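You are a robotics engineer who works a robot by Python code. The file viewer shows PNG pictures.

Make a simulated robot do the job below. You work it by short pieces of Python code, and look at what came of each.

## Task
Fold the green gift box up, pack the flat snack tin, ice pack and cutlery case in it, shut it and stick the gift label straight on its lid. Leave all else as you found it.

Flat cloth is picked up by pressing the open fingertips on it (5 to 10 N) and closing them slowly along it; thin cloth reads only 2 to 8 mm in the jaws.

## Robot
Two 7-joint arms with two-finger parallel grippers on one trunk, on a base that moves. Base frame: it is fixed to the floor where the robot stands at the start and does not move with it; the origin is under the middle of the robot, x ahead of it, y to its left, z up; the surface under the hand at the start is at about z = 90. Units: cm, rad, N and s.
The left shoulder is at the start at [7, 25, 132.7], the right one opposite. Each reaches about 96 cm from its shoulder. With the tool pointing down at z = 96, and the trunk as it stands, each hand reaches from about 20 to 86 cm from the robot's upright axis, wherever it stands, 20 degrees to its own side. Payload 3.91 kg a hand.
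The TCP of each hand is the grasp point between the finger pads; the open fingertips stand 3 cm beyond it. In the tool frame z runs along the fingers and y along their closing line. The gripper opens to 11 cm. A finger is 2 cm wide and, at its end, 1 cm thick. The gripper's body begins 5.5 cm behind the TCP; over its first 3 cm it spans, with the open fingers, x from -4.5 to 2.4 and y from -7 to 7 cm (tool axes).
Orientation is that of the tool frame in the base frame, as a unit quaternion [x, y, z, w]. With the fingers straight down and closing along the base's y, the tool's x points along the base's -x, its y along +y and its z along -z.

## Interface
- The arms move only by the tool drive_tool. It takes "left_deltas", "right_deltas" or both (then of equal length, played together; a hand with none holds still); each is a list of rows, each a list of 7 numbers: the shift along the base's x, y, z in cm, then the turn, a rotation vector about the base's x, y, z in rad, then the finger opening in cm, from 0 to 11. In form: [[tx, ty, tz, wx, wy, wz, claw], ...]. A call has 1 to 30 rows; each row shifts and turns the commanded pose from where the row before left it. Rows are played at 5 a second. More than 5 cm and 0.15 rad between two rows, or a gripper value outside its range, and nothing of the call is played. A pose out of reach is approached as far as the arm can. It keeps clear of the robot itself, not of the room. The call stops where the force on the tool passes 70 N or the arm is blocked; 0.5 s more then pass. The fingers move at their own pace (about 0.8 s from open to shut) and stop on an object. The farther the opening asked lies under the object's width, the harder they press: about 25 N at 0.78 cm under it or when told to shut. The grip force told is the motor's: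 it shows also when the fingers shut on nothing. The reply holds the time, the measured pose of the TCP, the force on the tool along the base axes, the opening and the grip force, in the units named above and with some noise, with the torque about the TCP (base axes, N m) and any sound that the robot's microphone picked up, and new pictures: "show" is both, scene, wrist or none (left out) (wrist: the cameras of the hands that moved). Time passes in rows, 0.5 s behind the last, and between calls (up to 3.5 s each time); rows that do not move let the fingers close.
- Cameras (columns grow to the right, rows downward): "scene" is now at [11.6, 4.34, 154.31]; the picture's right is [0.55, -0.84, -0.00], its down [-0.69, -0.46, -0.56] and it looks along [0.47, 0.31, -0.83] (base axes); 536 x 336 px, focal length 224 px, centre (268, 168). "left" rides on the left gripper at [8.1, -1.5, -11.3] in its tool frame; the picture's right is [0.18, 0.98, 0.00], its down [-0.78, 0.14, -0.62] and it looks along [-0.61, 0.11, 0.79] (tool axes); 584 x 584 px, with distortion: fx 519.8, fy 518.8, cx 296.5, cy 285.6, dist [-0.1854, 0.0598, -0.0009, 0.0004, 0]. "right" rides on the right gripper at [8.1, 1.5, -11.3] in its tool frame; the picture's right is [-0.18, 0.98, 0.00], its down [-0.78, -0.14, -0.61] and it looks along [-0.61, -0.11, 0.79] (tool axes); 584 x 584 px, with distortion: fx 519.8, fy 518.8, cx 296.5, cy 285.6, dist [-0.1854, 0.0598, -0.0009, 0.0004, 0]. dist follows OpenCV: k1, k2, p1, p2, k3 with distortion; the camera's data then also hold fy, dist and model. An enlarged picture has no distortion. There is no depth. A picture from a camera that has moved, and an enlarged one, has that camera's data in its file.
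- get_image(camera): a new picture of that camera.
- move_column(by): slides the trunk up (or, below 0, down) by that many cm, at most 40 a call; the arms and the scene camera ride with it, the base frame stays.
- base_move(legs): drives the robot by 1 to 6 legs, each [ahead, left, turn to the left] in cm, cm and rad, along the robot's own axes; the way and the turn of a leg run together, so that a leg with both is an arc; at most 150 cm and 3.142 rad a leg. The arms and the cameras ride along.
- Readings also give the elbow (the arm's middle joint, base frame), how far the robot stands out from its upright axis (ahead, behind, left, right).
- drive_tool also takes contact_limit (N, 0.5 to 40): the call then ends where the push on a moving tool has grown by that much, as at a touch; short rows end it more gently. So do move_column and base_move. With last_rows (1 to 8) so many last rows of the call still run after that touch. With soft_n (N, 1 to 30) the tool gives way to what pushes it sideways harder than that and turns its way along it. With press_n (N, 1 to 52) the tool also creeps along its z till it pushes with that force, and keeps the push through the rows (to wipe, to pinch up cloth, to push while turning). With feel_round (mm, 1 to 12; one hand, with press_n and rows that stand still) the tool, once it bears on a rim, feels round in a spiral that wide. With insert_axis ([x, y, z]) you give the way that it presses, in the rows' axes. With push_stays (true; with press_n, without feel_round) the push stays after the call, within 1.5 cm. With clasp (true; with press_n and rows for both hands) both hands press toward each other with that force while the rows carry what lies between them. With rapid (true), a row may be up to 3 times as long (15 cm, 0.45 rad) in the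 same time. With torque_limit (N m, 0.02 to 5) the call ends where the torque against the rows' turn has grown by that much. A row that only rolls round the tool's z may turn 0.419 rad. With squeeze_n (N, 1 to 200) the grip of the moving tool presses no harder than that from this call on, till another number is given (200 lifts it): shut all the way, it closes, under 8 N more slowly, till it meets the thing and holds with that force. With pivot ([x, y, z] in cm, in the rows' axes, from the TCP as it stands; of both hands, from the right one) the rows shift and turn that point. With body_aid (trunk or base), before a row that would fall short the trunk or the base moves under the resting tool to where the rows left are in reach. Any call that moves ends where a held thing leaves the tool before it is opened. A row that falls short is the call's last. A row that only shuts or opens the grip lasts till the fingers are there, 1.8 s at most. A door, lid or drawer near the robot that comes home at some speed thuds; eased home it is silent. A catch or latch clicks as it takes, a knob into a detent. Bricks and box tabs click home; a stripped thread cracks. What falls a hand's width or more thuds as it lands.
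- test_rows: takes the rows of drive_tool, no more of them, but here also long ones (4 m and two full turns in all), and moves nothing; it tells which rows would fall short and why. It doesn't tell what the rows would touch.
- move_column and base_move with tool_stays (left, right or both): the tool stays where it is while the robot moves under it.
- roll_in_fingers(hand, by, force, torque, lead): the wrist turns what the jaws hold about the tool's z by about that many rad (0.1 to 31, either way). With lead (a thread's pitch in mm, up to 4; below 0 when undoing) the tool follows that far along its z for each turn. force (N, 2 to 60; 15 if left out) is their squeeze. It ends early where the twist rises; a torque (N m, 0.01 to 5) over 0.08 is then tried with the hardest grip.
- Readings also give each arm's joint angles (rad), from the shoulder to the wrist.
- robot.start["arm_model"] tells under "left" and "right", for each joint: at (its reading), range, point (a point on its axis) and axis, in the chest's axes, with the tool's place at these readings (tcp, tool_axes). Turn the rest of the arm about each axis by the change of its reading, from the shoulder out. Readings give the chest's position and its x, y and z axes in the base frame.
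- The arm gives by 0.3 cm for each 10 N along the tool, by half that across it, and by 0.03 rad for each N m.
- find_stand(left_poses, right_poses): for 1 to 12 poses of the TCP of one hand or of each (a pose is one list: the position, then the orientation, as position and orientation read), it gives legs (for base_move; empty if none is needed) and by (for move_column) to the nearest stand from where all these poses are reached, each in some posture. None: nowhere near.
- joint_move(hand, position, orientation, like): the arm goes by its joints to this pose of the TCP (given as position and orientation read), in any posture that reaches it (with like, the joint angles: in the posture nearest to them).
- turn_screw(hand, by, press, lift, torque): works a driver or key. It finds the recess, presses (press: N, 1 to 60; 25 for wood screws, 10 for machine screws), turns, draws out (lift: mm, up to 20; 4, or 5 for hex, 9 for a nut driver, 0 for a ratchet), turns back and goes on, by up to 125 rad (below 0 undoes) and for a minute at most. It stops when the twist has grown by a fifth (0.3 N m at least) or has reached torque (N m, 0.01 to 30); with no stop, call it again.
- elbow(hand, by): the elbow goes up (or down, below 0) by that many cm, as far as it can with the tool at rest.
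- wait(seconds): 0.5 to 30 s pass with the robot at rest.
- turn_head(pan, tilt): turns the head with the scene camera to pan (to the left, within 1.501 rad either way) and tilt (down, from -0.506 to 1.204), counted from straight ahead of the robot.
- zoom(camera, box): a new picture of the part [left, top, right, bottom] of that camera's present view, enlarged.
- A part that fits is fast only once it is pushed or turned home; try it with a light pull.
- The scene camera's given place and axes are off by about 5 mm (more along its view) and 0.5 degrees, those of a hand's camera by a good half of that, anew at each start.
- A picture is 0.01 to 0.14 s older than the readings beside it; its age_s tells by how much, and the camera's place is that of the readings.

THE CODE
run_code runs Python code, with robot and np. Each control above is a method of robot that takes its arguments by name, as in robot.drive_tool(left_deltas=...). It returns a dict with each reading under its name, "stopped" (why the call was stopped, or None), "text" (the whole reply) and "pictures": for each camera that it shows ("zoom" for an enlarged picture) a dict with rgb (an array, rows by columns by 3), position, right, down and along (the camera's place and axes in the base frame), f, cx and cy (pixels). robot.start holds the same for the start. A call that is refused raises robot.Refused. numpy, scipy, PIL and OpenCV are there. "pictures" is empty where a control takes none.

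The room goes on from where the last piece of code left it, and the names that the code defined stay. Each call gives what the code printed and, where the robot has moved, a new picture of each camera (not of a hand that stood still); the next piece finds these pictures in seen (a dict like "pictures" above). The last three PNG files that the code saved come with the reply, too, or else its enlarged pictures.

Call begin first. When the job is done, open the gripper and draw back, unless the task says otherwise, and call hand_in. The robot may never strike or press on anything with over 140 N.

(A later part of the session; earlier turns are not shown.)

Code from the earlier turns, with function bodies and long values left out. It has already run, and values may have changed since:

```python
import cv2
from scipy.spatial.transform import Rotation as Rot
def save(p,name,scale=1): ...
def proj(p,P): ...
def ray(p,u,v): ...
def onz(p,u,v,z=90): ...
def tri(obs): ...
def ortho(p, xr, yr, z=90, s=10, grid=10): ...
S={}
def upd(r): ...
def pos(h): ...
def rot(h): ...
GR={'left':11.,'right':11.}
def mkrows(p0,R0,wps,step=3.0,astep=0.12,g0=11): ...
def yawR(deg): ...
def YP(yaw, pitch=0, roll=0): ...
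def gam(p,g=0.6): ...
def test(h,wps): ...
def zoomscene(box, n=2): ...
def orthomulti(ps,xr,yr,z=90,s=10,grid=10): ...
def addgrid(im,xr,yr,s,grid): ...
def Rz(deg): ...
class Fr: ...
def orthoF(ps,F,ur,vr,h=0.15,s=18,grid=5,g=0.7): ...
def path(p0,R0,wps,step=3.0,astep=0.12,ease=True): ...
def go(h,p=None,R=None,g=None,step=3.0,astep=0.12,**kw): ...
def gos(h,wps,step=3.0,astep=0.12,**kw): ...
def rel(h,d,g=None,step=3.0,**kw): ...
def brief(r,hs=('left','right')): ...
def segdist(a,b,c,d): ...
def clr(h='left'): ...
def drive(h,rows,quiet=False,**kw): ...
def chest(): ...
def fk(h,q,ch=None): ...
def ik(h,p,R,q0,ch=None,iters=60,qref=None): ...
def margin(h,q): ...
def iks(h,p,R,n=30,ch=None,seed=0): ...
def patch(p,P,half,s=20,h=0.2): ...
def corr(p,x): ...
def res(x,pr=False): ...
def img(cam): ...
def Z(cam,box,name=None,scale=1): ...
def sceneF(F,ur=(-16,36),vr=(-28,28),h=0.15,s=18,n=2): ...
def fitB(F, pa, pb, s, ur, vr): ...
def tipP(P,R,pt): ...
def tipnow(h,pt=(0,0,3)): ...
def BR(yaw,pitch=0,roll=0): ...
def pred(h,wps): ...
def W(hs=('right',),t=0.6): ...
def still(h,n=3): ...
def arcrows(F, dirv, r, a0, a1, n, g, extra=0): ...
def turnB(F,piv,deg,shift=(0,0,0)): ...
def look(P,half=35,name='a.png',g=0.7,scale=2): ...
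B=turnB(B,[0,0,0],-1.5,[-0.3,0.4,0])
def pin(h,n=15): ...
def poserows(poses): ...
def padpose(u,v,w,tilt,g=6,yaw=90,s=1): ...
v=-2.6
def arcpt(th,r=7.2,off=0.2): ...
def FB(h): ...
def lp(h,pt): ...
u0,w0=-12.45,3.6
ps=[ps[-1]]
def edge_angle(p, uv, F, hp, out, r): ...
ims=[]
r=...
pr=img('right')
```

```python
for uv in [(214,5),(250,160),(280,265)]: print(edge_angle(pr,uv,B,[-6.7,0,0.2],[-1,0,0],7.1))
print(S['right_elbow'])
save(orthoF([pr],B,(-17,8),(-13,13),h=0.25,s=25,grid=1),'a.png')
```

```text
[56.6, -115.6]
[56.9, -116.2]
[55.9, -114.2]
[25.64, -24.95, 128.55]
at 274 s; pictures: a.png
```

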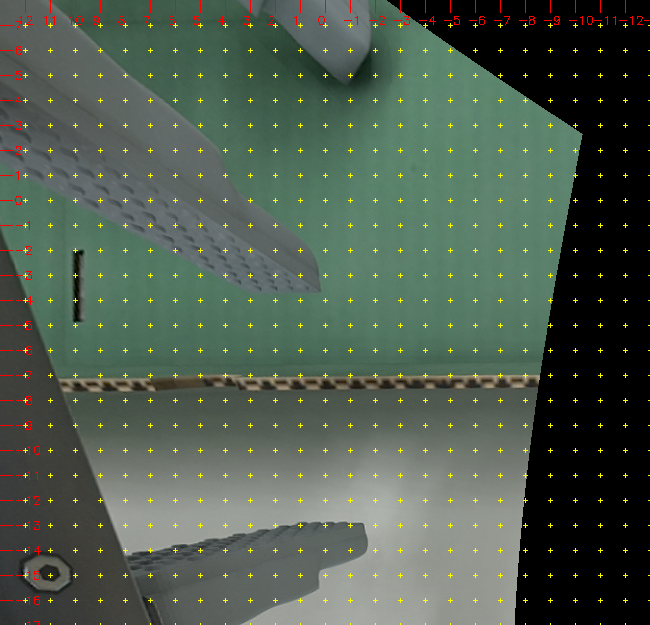

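```python
HF=np.array([-6.75,0,0.2])   # front hinge in B
def frontpose(th,v,r=6.7,g=0):
    t=np.radians(th); return (B.w(HF+[-r*np.cos(t),v,r*np.sin(t)]),BR(90,0,-(90-th)),g)
v=-3.5
P=frontpose(70,v); 
go('right',P[0]+B.d([-1.2,0,-0.4]),P[1],5,quiet=True); print(FB('right'))
go('right',P[0],P[1],2.4,step=0.5); 
r=drive('right',[[0]*6+[0]]*3)
rel('left',[0,0,4],quiet=True); go('left',B.w([4,22,18]),BR(-70,20))
W()
```

```text
[-0.49 -0.08 -0.5 ]
t=276.2 stop=None
 right p=[40.98 12.41 96.6 ] z=[ 0.3   0.16 -0.94] y=[-0.84 -0.43 -0.34] F=[-0.7, -0.7, -0.2] T=[0.0, -0.03, 0.0] w=2.43 g=1.3 el=[ 27. -24. 128.]
t=277.2 stop=None
 right p=[40.82 12.58 96.74] z=[ 0.3   0.16 -0.94] y=[-0.84 -0.43 -0.35] F=[2.3, -0.2, 0.9] T=[0.12, -0.21, 0.17] w=0.25 g=25.0 el=[ 27. -24. 128.]
t=281.7 stop=None
 left p=[ 41.04  41.3  108.05] z=[ 0.26 -0.24 -0.94] y=[ 0.68  0.74 -0.  ] F=[-0.1, 0.4, -0.3] T=[-0.02, -0.02, -0.02] w=0.02 g=19.0 el=[ 22.  80. 132.]
t=282.3 stop=None
 right p=[40.82 12.47 96.67] z=[ 0.31  0.16 -0.94] y=[-0.84 -0.43 -0.35] F=[-1.0, -1.6, 6.1] T=[0.11, -0.13, 0.07] w=0.28 g=24.2 el=[ 27. -24. 128.]
at 282 s; pictures: scene, right, left
```

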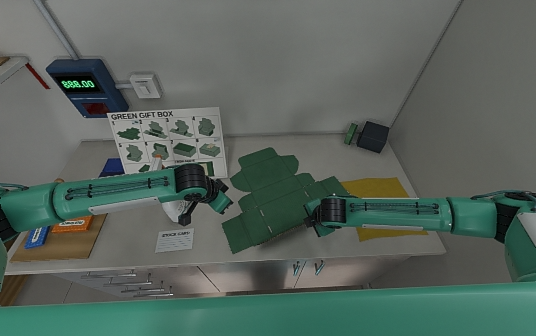

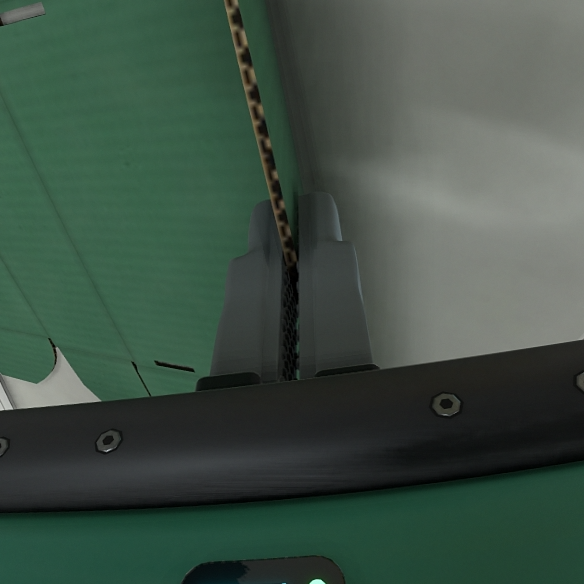

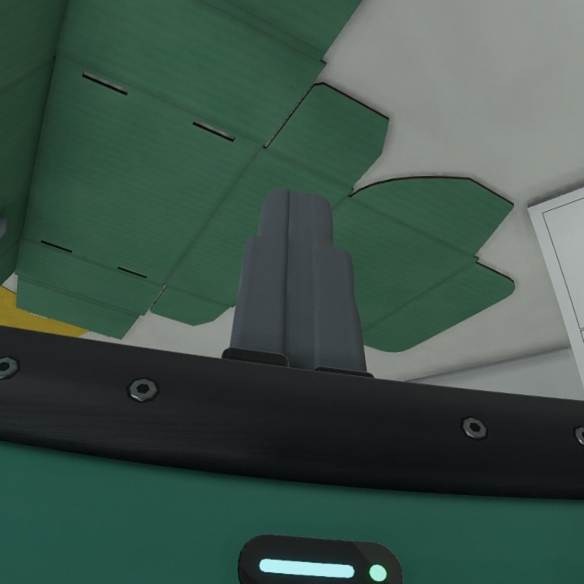

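```python
def hingeM(h,hp,ax):
    F=np.array(S[h+'_wrist_force']); T=np.array(S[h+'_wrist_torque'])
    return float((T+np.cross((pos(h)-hp)/100,F))@ax)
def turn(h,hp,ax,deg,n=None,g=None,tail=3,quiet=True,**kw):
    n=n or max(2,int(abs(deg)/4)); g=GR[h] if g is None else g
    rows=[[0,0,0]+list(np.array(ax)*np.radians(deg)/n)+[g]]*n+[[0]*6+[g]]*tail
    return drive(h,rows,pivot=[float(x) for x in (hp-pos(h))],quiet=quiet,**kw)
rel('right',[0,0,0.1],quiet=True)
th=70
for d in [10,10,10,10,10,8]:
    r=turn('right',B.w(HF),B.d([0,1,0]),d); th+=d
    print(th,round(hingeM('right',B.w(HF),B.d([0,1,0])),3),FB('right'),S['right_elbow'])
    if r['bad']: break
for d in [-4,-4,-6,-6,-6,-6,-6]:
    r=turn('right',B.w(HF),B.d([0,1,0]),d,tail=5); th+=d
    print(th,round(hingeM('right',B.w(HF),B.d([0,1,0])),3),FB('right'))
p=look(B.w([-5,3,3]),55)
```

```text
80 -0.168 [-0.58  0.41  0.7 ] [29.13, -21.94, 129.17]
90 -0.182 [-0.21  0.9   1.3 ] [31.28, -19.3, 129.44]
100 -0.191 [ 0.53 -0.72  1.7 ] [33.23, -16.32, 128.99]
110 -0.185 [-0.09  0.27  1.4 ] [34.6, -12.61, 128.83]
120 -0.218 [-0.76  0.05  2.4 ] [35.68, -9.02, 128.11]
128 -0.229 [-0.27  0.14  2.9 ] [36.0, -5.09, 127.29]
124 -0.168 [ 0.62 -0.54  2.5 ]
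120 -0.127 [-0.04  0.36  0.5 ]
114 -0.118 [-0.1  -0.85  1.2 ]
108 -0.152 [-0.95 -0.75 -0.5 ]
102 -0.135 [-0.94 -0.08  0.9 ]
96 0.053 [ 0.53 -0.72  2.6 ]
90 -0.041 [-0.15 -1.16  0.6 ]
at 301 s; pictures: scene, right, a.png
```

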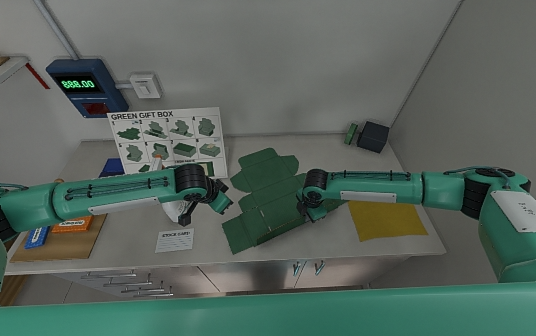

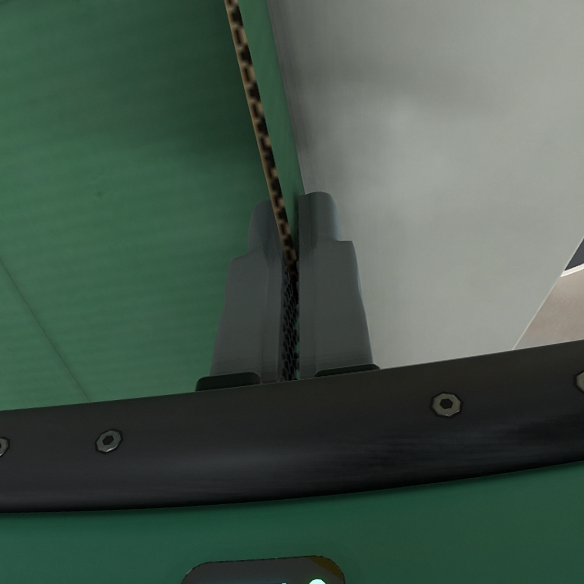

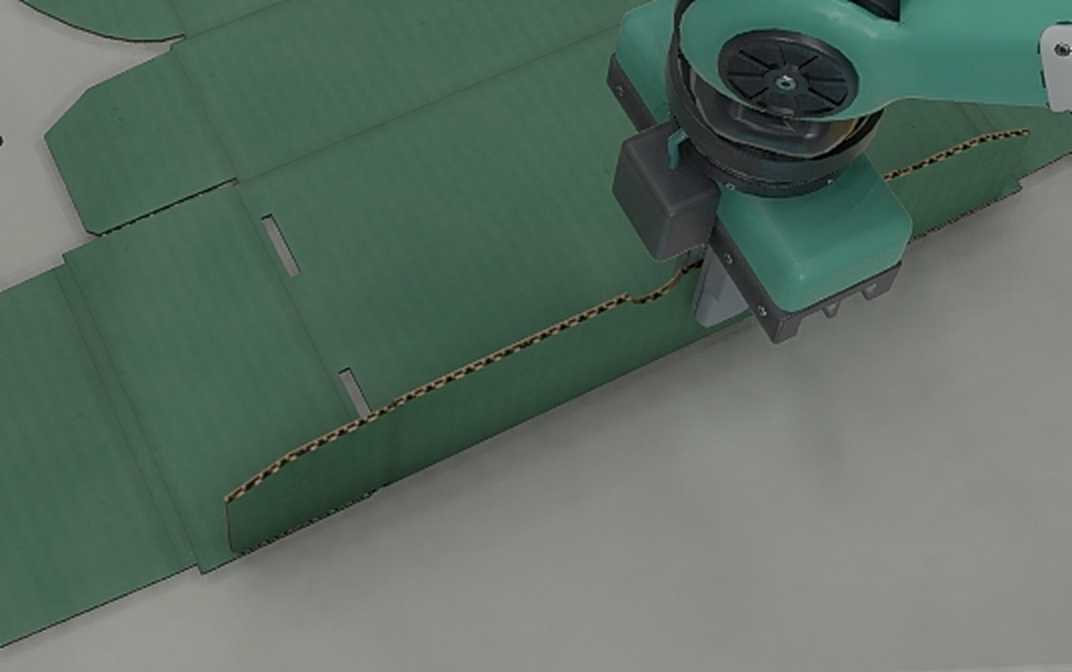

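```python
r=drive('right',[[0]*6+[4]]*3); robot.wait(seconds=2)
def overlay(p,lines,name='a.png',scale=1.5,g=0.7,flip=False):
    im=gam(p,g); im=cv2.resize(im,None,fx=scale,fy=scale,interpolation=cv2.INTER_CUBIC)
    for L in lines:
        pts,col=L[0],L[1]
        pts=np.asarray(pts,float); 
        dense=np.concatenate([np.linspace(a,b,8) for a,b in zip(pts[:-1],pts[1:])])
        uv=(proj(p,dense)+0.5)*scale-0.5
        if np.abs(uv).max()>2e4: 
            uv=uv[np.abs(uv).max(1)<2e4]
            if len(uv)<2: continue
        cv2.polylines(im,[np.round(uv*4).astype(np.int32)],False,col,1,cv2.LINE_AA,2)
    if flip: im=np.rot90(im,2)
    if name: save(np.ascontiguousarray(im),name)
    return im
def fedge(th,r=7.1): t=np.radians(th); return B.w([HF+[-r*np.cos(t),v,r*np.sin(t)] for v in(-10.5,10.5)])
pr=img('right')
overlay(pr,[(fedge(90),(255,0,0)),(fedge(80),(255,255,0)),(B.w([[-6.9,-10.5,0],[-6.9,10.5,0]]),(0,255,255))])
```

```text
t=302.9 stop=None
 right p=[42.86 13.77 97.15] z=[-0.  0. -1.] y=[-0.89 -0.46 -0.  ] F=[-0.1, 0.1, 0.7] T=[-0.01, 0.03, 0.0] w=3.94 g=0.0 el=[ 32. -19. 130.]
at 305 s; pictures: scene, right, a.png
```

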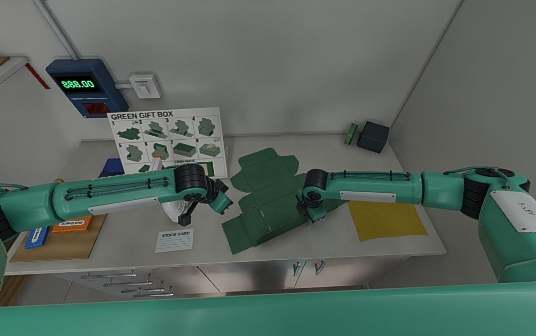

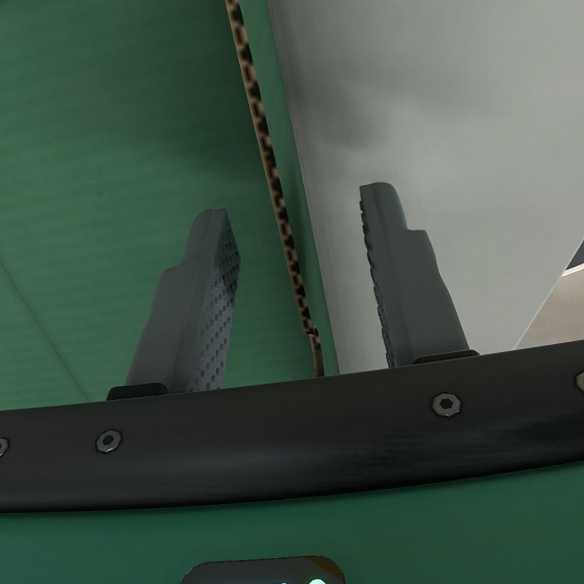

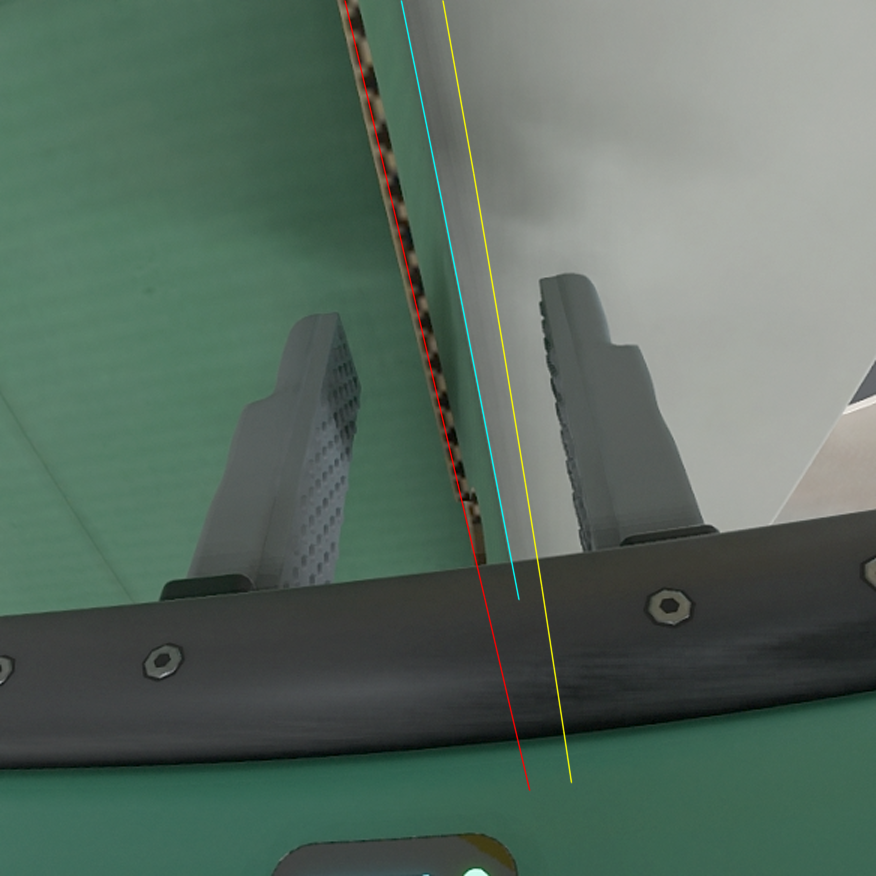

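```python
rel('right',[0,0,6],quiet=True)
RL=BR(-90,25)
gos('left',[(tipP(B.w([2.5,8,10]),RL,(0,0,3)),RL,0),(tipP(B.w([2.5,8,1.1]),RL,(0,0,3)),RL,0)],quiet=True); pin('left',10)
wr=[(B.w([-4,-10,16]),BR(0),3),(B.w([-6.75,-13.7,13]),BR(-90),3)]
pred('right',wr); test('right',wr)
```

```text
t=310.7 stop=None
 left p=[45.38 29.07 93.37] z=[ 0.2  -0.37 -0.91] y=[0.89 0.46 0.  ] F=[0.1, 1.8, 10.9] T=[0.0, -0.02, 0.03] w=0.02 g=18.8 el=[ 27.  68. 125.]
 pred right err 0.00 q [ 1.02  0.74 -1.42  1.77  1.13 -1.43  0.62] elbow [ 30. -23. 131.] wrist [ 49.   9. 125.] bottle 54.5
 pred right err 0.00 q [ 0.81  0.8  -1.22  1.76  1.03 -1.45  2.06] elbow [ 26. -25. 127.] wrist [ 48.   5. 122.] bottle 58.7
every row is in reach
at 311 s; pictures: scene, right, left
```

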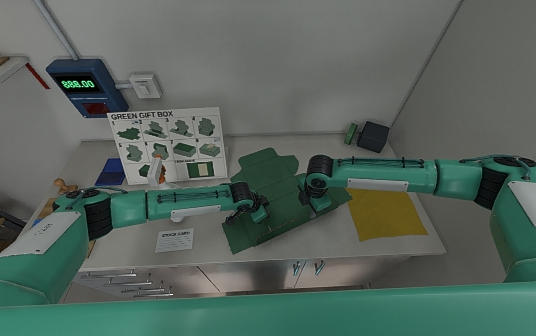

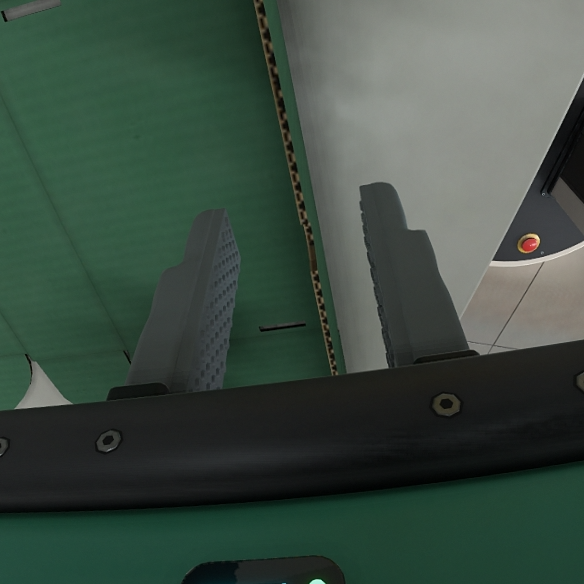

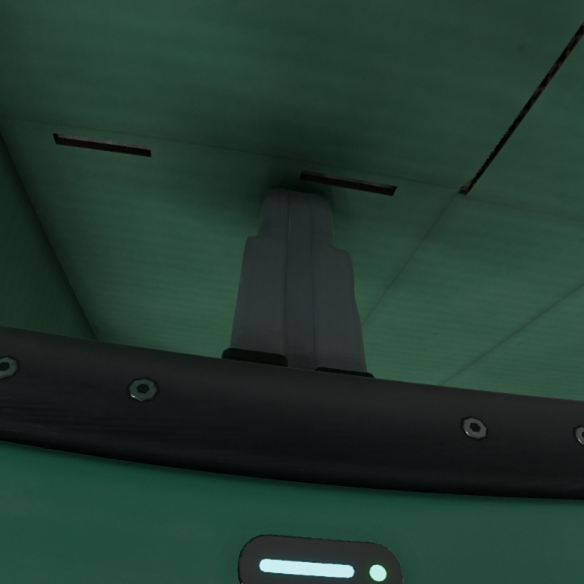

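```python
ANG=dict(front=90,back=0,lid=0,tuck=0,fl=0,fr=0,bl=0,br=0,dl=0,dr=0,sl=0,sr=0,sl1=0,sl2=0,sr1=0,sr2=0)
class T3:
    def __init__(s,o,R): s.o=np.array(o,float); s.R=R
    def __call__(s,p): return s.o+s.R.apply(p)
    def sub(s,o,yaw,fold):
        # child frame at o; its x points outward (turned by yaw in the parent's plane), then folds up by fold
        return T3(s(o),s.R*Rz(yaw)*Rot.from_euler('y',-fold,degrees=True))
def frames(F,A):
    b=T3(F.w([0,0,0.15]),F.R); f={'base':b}
    f['front']=b.sub([-6.85,0,0],180,A['front']); f['back']=b.sub([6.85,0,0],0,A['back'])
    f['fr']=f['front'].sub([0,10.45,0],90,A['fr']); f['fl']=f['front'].sub([0,-10.45,0],-90,A['fl'])
    f['bl']=f['back'].sub([0,10.45,0],90,A['bl']); f['br']=f['back'].sub([0,-10.45,0],-90,A['br'])
    f['lid']=f['back'].sub([7.3,0,0],0,A['lid']); f['tuck']=f['lid'].sub([13.4,0,0],0,A['tuck'])
    f['dl']=f['lid'].sub([0,9.6,0],90,A['dl']); f['dr']=f['lid'].sub([0,-9.6,0],-90,A['dr'])
    for k,s in(('sl',1),('sr',-1)):
        f[k]=b.sub([0,10.75*s,0],90*s,A[k]); f[k+'1']=f[k].sub([7.35,0,0],0,A[k+'1']); f[k+'2']=f[k+'1'].sub([0.65,0,0],0,A[k+'2'])
    return f
def rect(x0,x1,y0,y1): return [(x0,y0),(x1,y0),(x1,y1),(x0,y1),(x0,y0)]
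ear=[(0,0.3),(6.0,0.3),(6.45,0.7),(6.45,5.55),(4,6.8),(0,7.05)]
dust=[(0,0.25),(1.5,0.6),(3.3,1.9),(5,3.9),(6.35,6.1),(6.35,10.55),(0,12.8)]
SH={'base':rect(-6.85,6.85,-10.75,10.75),'front':rect(0,7.25,-10.45,10.45),'back':rect(0,7.3,-10.45,10.45),'lid':rect(0,13.4,-9.6,9.6),
 'tuck':[(0,-9.2),(4.6,-9.2),(6,-8.6),(6.6,-7.2),(6.6,7.2),(6,8.6),(4.6,9.2),(0,9.2)],
 'fr':[(a,-b) for a,b in ear],'bl':[(a,-b) for a,b in ear],'fl':ear,'br':ear,'dl':[(a,-b) for a,b in dust],'dr':dust}
for k in('sl','sr'): SH[k]=rect(0,7.35,-7,7); SH[k+'2']=[(0,-6.6),(7.2,-6.3),(7.2,6.3),(0,6.6),(0,-6.6)]
def wire(F=None,A=None,col=(255,60,60)):
    f=frames(F or B,A or ANG); L=[]
    for k,s in SH.items(): L.append((f[k]([[x,y,0] for x,y in s]),col))
    for su in(1,-1):
        for sv in(1,-1): L.append((f['base']([[x*su,y*sv,0.15] for x,y in rect(2.2,5.05,9.95,10.4)]),(255,255,0)))
    return L
gos('right',wr)
pr=img('right'); a=overlay(pr,wire(),None,1.2)
p=look(B.w([-3,3,3]),60,None); b=overlay(p,wire(),'b.png',2); save(a,'a.png')
```

```text
t=317.7 stop=None
 right p=[ 47.7    4.62 103.2 ] z=[-0.  0. -1.] y=[ 0.89  0.46 -0.  ] F=[0.2, -0.1, 0.3] T=[0.02, 0.0, 0.01] w=2.94 g=0.0 el=[ 25. -25. 127.]
at 318 s; pictures: scene, right, b.png, a.png
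```

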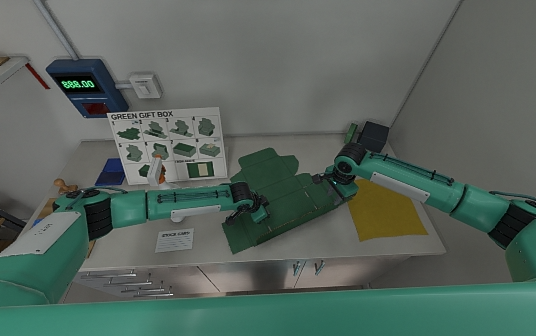

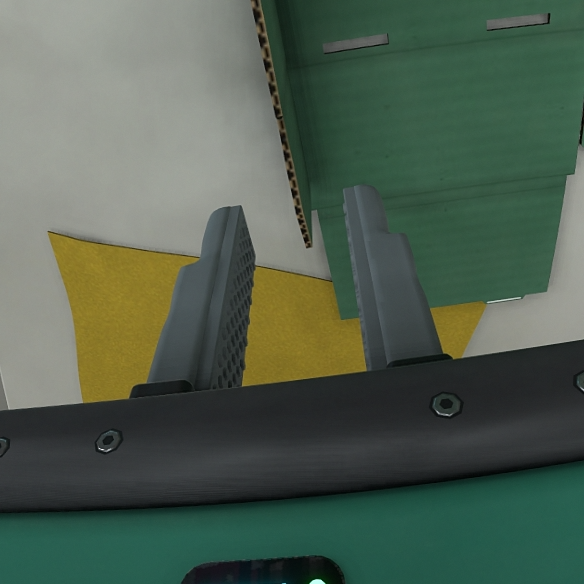

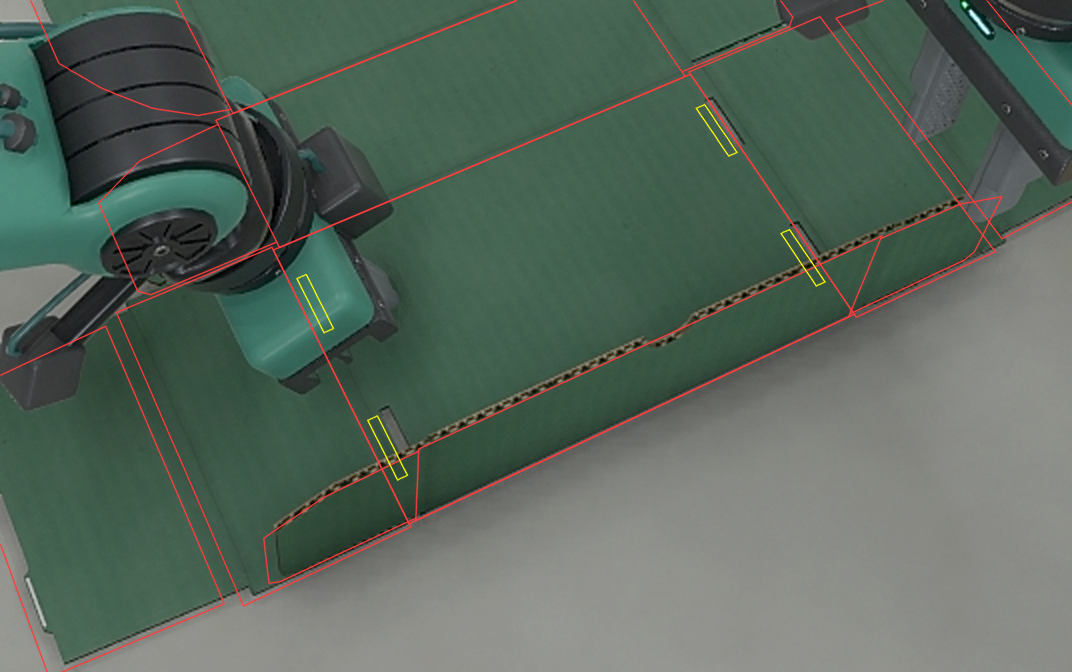

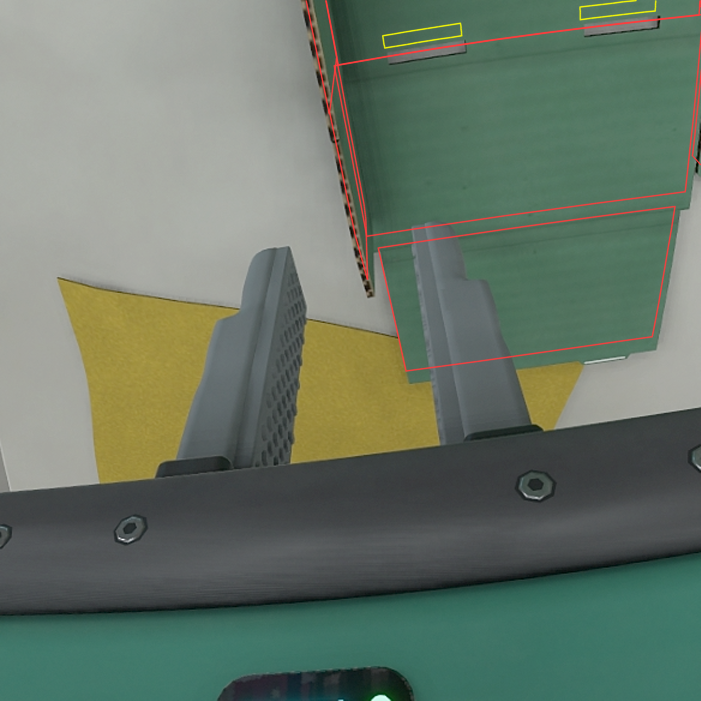

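```python
B=turnB(B,[0,0,0],0,[0.13,-0.7,0])
go('right',B.w([-6.85,-13.7,6.5]),BR(-90),3,quiet=True)
r=drive('right',[[0]*6+[0]]*3,squeeze_n=200)
hp=B.w([-6.85,-10.45,5]); ax=np.array([0,0,1.]); th=0
for d in [15,25,25,25,20,18]:
    r=turn('right',hp,ax,d,contact_limit=None) if False else turn('right',hp,ax,d); th+=d
    print(th,round(hingeM('right',hp,ax),3),FB('right'),S['right_wrist_torque'])
    if r['bad'] or np.linalg.norm(S['right_wrist_force'])>10: break
p=look(B.w([-3,-3,3]),50)
```

```text
t=320.2 stop=None
 right p=[48.38  3.75 96.45] z=[ 0.   -0.01 -1.  ] y=[ 0.89  0.46 -0.  ] F=[-0.2, -2.6, -0.8] T=[-0.03, 0.08, 0.07] w=0.23 g=25.1 el=[ 25. -23. 125.]
15 -0.055 [-2.27 -2.88  1.1 ] [-0.29, -0.02, 0.05]
40 -0.091 [-0.98 -2.98 -1.2 ] [-0.18, -0.09, 0.0]
65 0.007 [-0.84 -3.16  0.6 ] [-0.21, 0.0, 0.12]
90 -0.091 [-2.06 -3.55 -0.5 ] [-0.17, 0.06, 0.03]
110 -0.021 [-1.16 -3.12  0.5 ] [-0.09, -0.06, 0.06]
128 -0.096 [-0.9  -4.37  1.  ] [0.01, 0.07, 0.01]
at 331 s; pictures: scene, right, a.png
```

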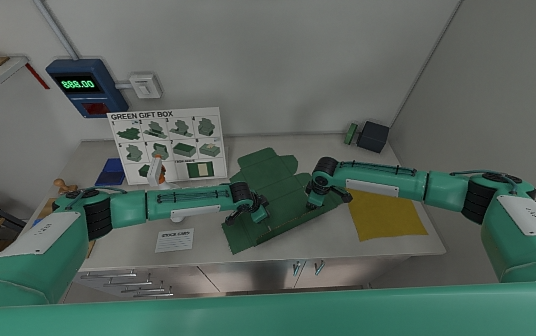

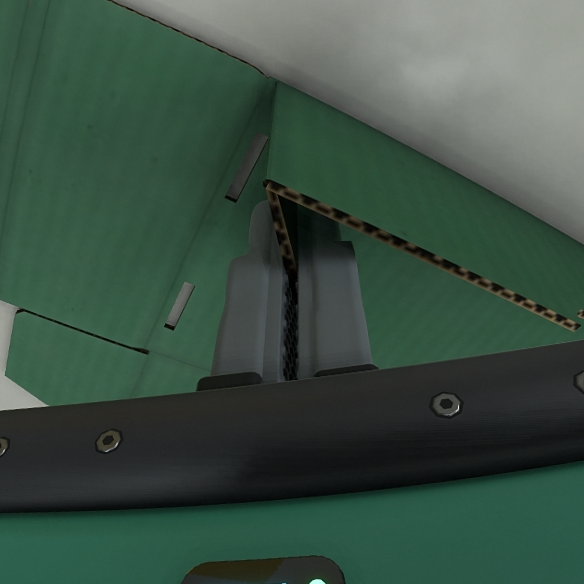

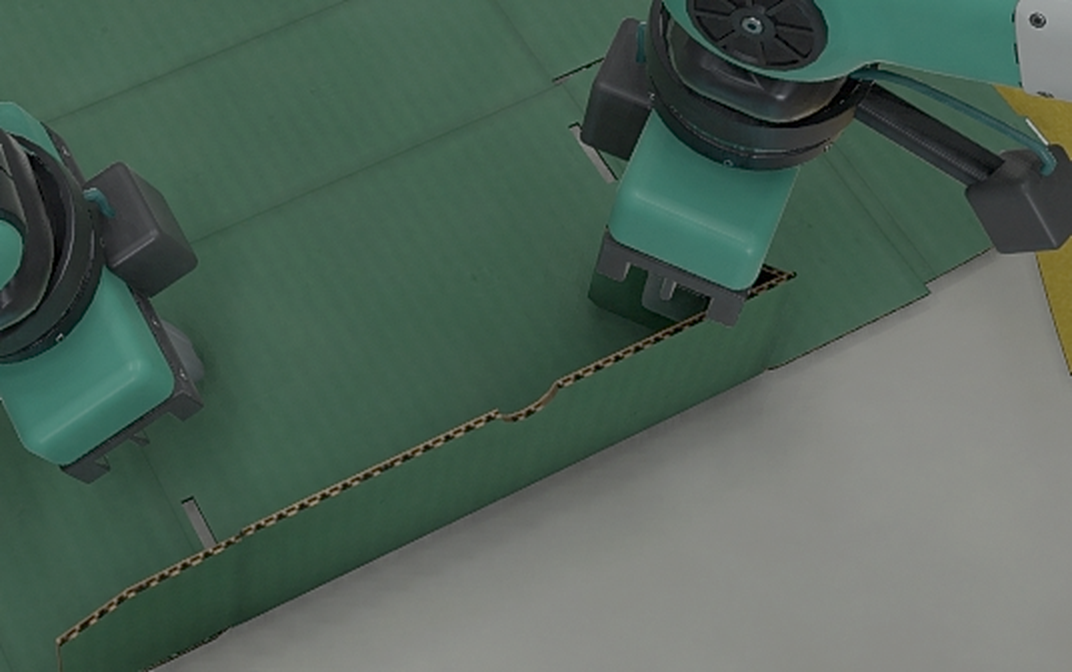

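```python
r=turn('right',hp,ax,-38)
r=drive('right',[[0]*6+[2.5]]*3); rel('right',[0,0,8],quiet=True); ANG['fr']=90
pr=img('right'); a=overlay(pr,wire(),'a.png',1.5)
p=look(B.w([-3,3,3]),60,None); b=overlay(p,wire(),'b.png',2)
```

```text
t=334.2 stop=None
 right p=[49.69  8.36 96.63] z=[ 0.  0. -1.] y=[-0.46  0.89 -0.  ] F=[0.4, 0.0, 0.5] T=[0.03, 0.0, 0.02] w=2.53 g=0.1 el=[ 29. -21. 128.]
at 336 s; pictures: scene, right, a.png, b.png
```

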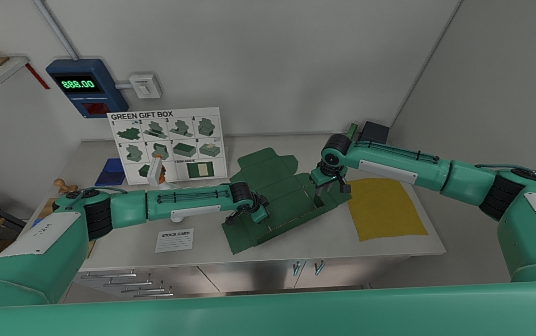

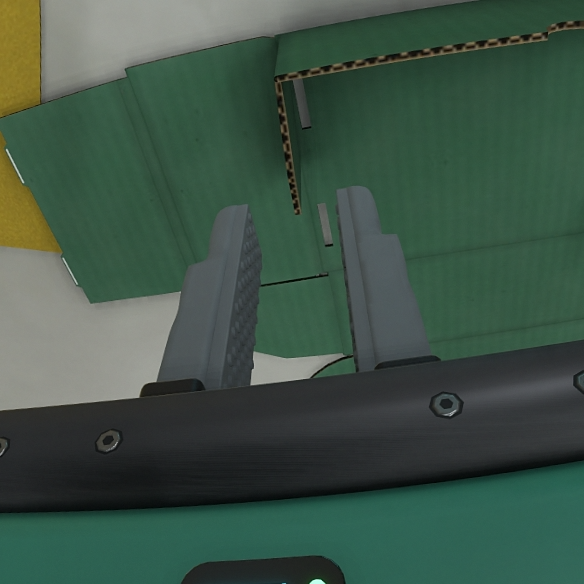

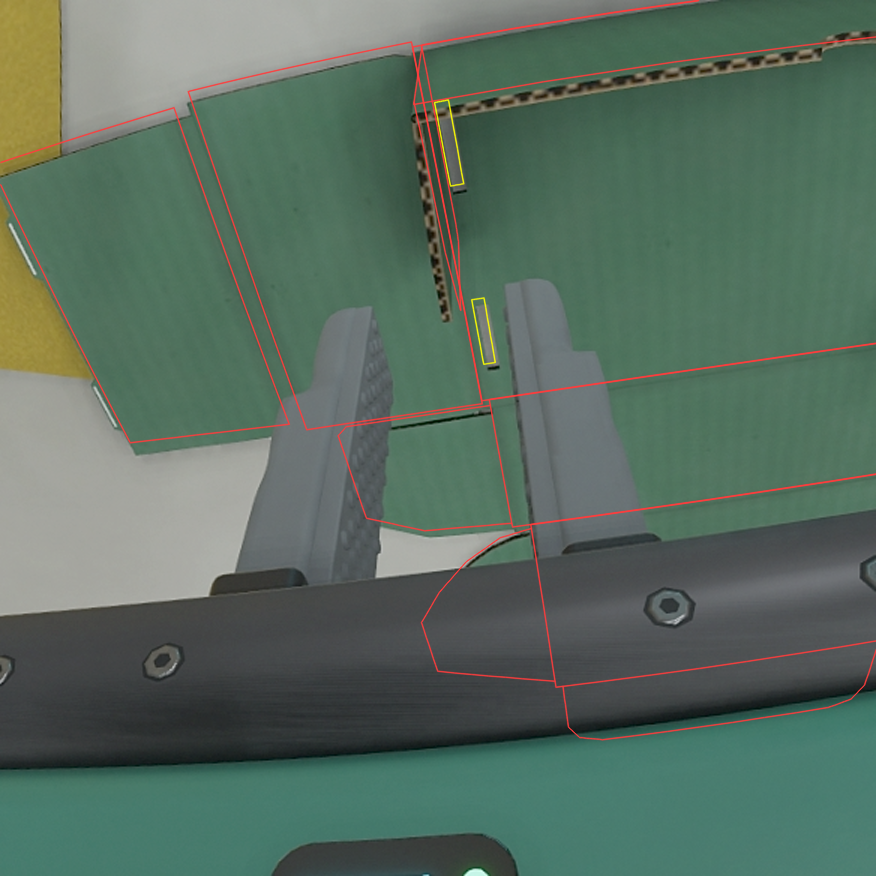

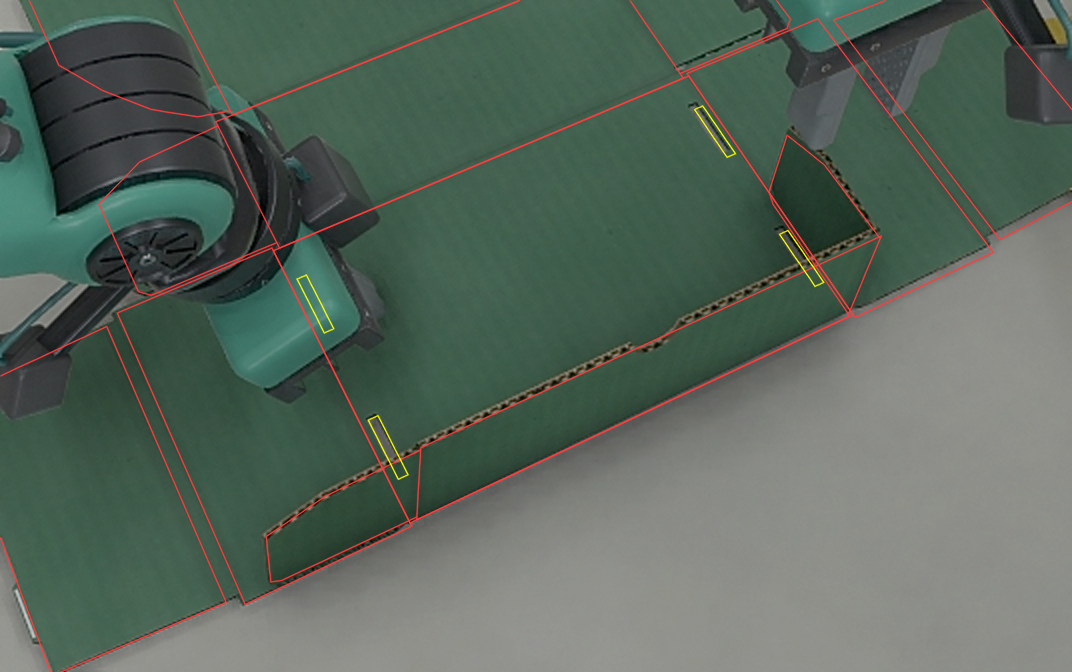

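```python
B=turnB(B,[0,0,0],0.2,[0.15,0,0]); hp=B.w([-6.8,-10.45,5])
go('right',B.w([-6.8+3.25,-10.5,6.5]),BR(0),2.5,quiet=True)
r=drive('right',[[0]*6+[0]]*3,quiet=True)
r=turn('right',hp,ax,45); print(FB('right')); r=turn('right',hp,ax,-42)
r=drive('right',[[0]*6+[2.5]]*3,quiet=True); rel('right',[0,0,8],quiet=True); ANG['fr']=93
pr=img('right'); a=overlay(pr,wire(),'a.png',1.5)
rel('left',[0,0,3],quiet=True); go('left',B.w([0,18,16]),BR(-45,5),3)
RR=BR(90,25)
wr=[(B.w([2,-10,16]),BR(45,10),0),(tipP(B.w([3.5,-6,10]),RR,(0,0,3)),RR,0),(tipP(B.w([3.5,-6,1.1]),RR,(0,0,3)),RR,0)]
pred('right',wr); test('right',wr)
wl=[(B.w([-4,14,16]),BR(20),3),(B.w([-6.8,13.7,13]),BR(90),3),(B.w([-6.8,13.7,6.5]),BR(90),3),(B.w([-3.6,10.5,6.5]),BR(0),3),(B.w([-4.5,8.2,6.5]),BR(-45),3)]
pred('left',wl); test('left',wl)
```

```text
[1.19 4.23 1.3 ]
t=349.4 stop=None
 left p=[ 39.72  35.04 106.03] z=[ 0.08 -0.03 -1.  ] y=[ 0.31  0.95 -0.  ] F=[-0.5, 0.0, -0.3] T=[-0.01, 0.01, 0.01] w=3.01 g=0.1 el=[ 27.  71. 128.]
 pred right err 0.00 q [ 1.1   0.7  -1.47  1.6   1.25 -1.21 -0.28] elbow [ 32. -21. 133.] wrist [ 53.   8. 125.] bottle 55.6
 pred right err 0.00 q [ 1.04  0.6  -1.43  1.35  1.61 -1.19 -1.35] elbow [ 33. -18. 130.] wrist [ 58.   7. 120.] bottle 56.7
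 pred right err 0.00 q [ 0.94  0.51 -1.45  1.14  1.6  -1.1  -1.49] elbow [ 32. -15. 126.] wrist [ 58.   7. 111.] bottle 56.6
every row is in reach
 pred left err 0.00 q [ 0.82  0.35 -1.31  1.84  0.88 -1.7   2.11] elbow [ 26.  65. 121.] wrist [ 38.  30. 125.] bottle 20.9
 pred left err 0.00 q [ 0.36  0.13 -0.88  1.83  0.39 -1.94  2.96] elbow [ 14.  56. 110.] wrist [ 36.  28. 122.] bottle 31.4
 pred left err 0.00 q [ 0.32  0.15 -0.91  1.71  0.35 -1.78  2.93] elbow [ 12.  56. 110.] wrist [ 36.  28. 116.] bottle 31.9
 pred left err 0.00 q [ 0.67  0.23 -1.27  1.57  0.7  -1.58  1.61] elbow [ 23.  60. 117.] wrist [ 40.  27. 116.] bottle 23.7
 pred left err 0.00 q [ 0.8   0.2  -1.44  1.52  0.82 -1.49  0.93] elbow [ 27.  59. 120.] wrist [ 40.  24. 116.] bottle 21.4
every row is in reach
at 349 s; pictures: scene, right, left, a.png
```

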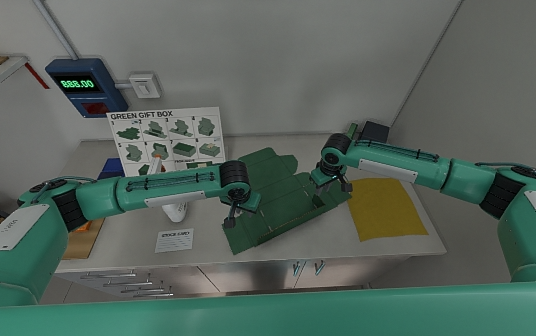

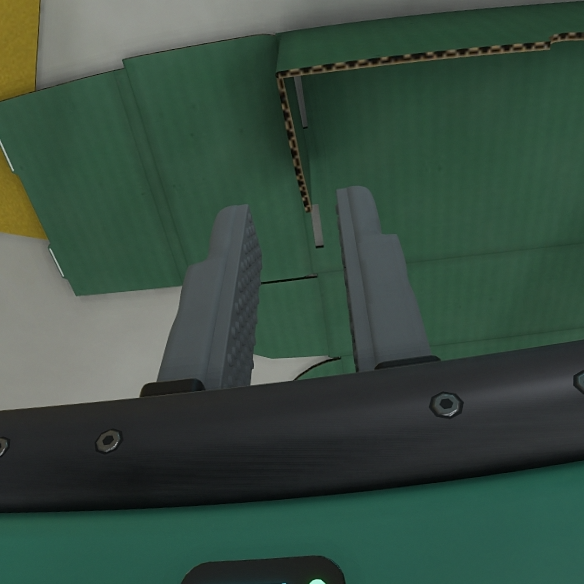

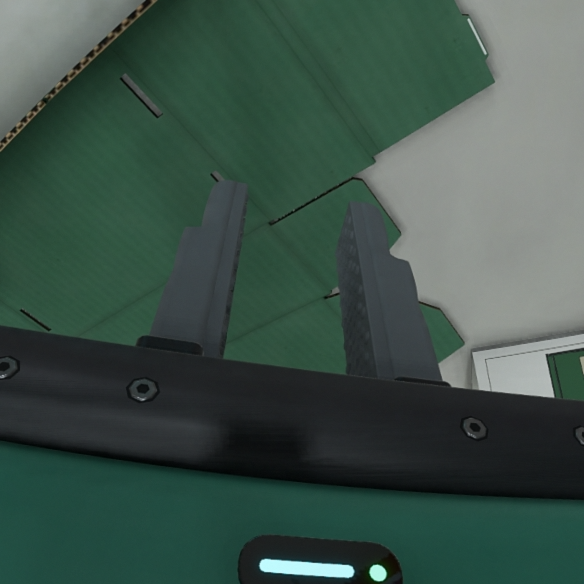

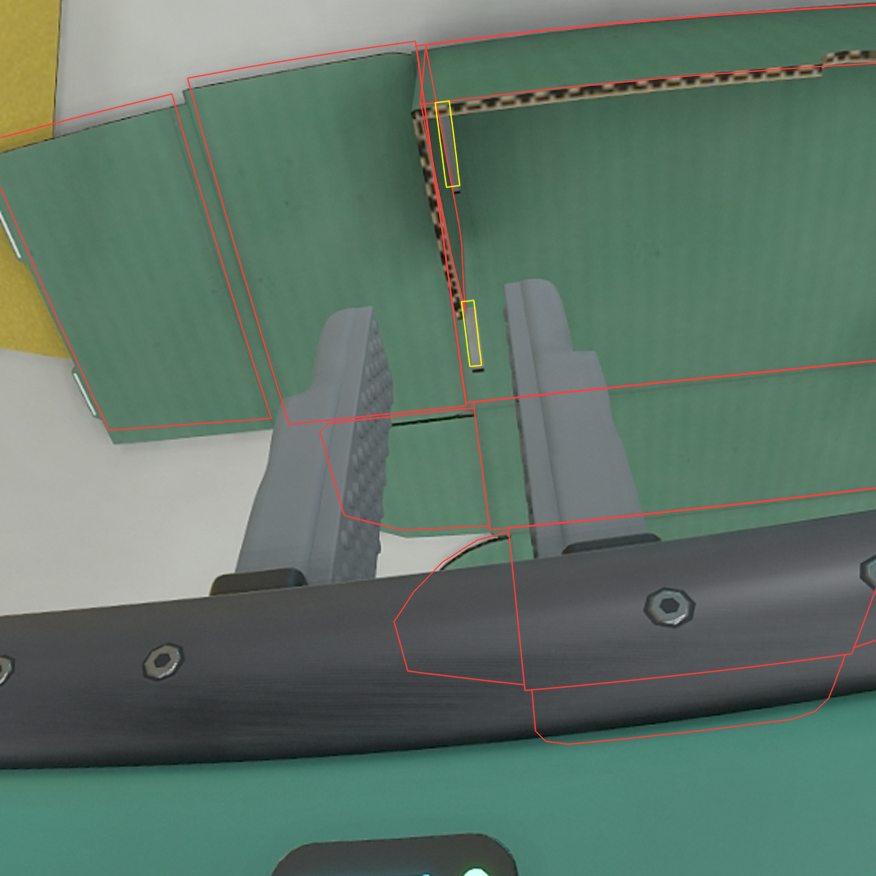

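```python
B=turnB(B,[0,0,0],0.0,[0.15,0,0])
wr=[(B.w([4,-10,14]),BR(45,10),0),(tipP(B.w([10,-7,8]),RR,(0,0,3)),RR,0),(tipP(B.w([10,-7,1.1]),RR,(0,0,3)),RR,0)]
gos('right',wr); pin('right',10)
go('left',B.w([-6.8,13.7,13]),BR(-90),3)
wl=[(B.w([-6.8,13.7,6.5]),BR(-90),3),(B.w([-3.6,10.5,6.5]),BR(-180),3),(B.w([-4.5,8.2,6.5]),BR(-225),3)]
pred('left',wl); test('left',wl)
pl=img('left'); a=overlay(pl,wire(),'a.png',1.5)
p=look(B.w([-3,3,3]),60,None); b=overlay(p,wire(),'b.png',2)
```

```text
t=354.1 stop=None
 right p=[60.9  16.52 93.8 ] z=[-0.19  0.38 -0.9 ] y=[-0.89 -0.46 -0.  ] F=[-0.6, -0.3, 0.1] T=[-0.02, 0.0, 0.02] w=0.00 g=18.8 el=[ 35.  -8. 126.]
t=355.6 stop=None
 right p=[61.01 16.64 93.34] z=[-0.19  0.38 -0.9 ] y=[-0.89 -0.46 -0.  ] F=[-1.0, -1.4, 9.3] T=[-0.03, 0.09, 0.03] w=0.00 g=18.2 el=[ 35.  -7. 126.]
t=357.9 stop=None
 left p=[ 36.02  28.39 102.86] z=[ 0.  0. -1.] y=[0.89 0.47 0.  ] F=[0.8, 0.0, 0.3] T=[0.01, 0.0, 0.0] w=3.01 g=0.0 el=[ 31.  65. 128.]
 pred left err 0.00 q [ 0.97  0.31 -1.73  1.7   0.95 -1.34  0.35] elbow [ 30.  64. 125.] wrist [ 36.  28. 116.] bottle 19.3
 pred left err 0.00 q [ 1.19  0.2  -1.96  1.56  1.16 -1.13 -1.21] elbow [ 35.  60. 132.] wrist [ 40.  27. 116.] bottle 19.5
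 pred left err 0.00 q [ 1.25  0.11 -2.04  1.51  1.24 -1.07 -1.96] elbow [ 36.  56. 134.] wrist [ 40.  25. 116.] bottle 21.3
every row is in reach
at 358 s; pictures: scene, right, left, a.png, b.png
```

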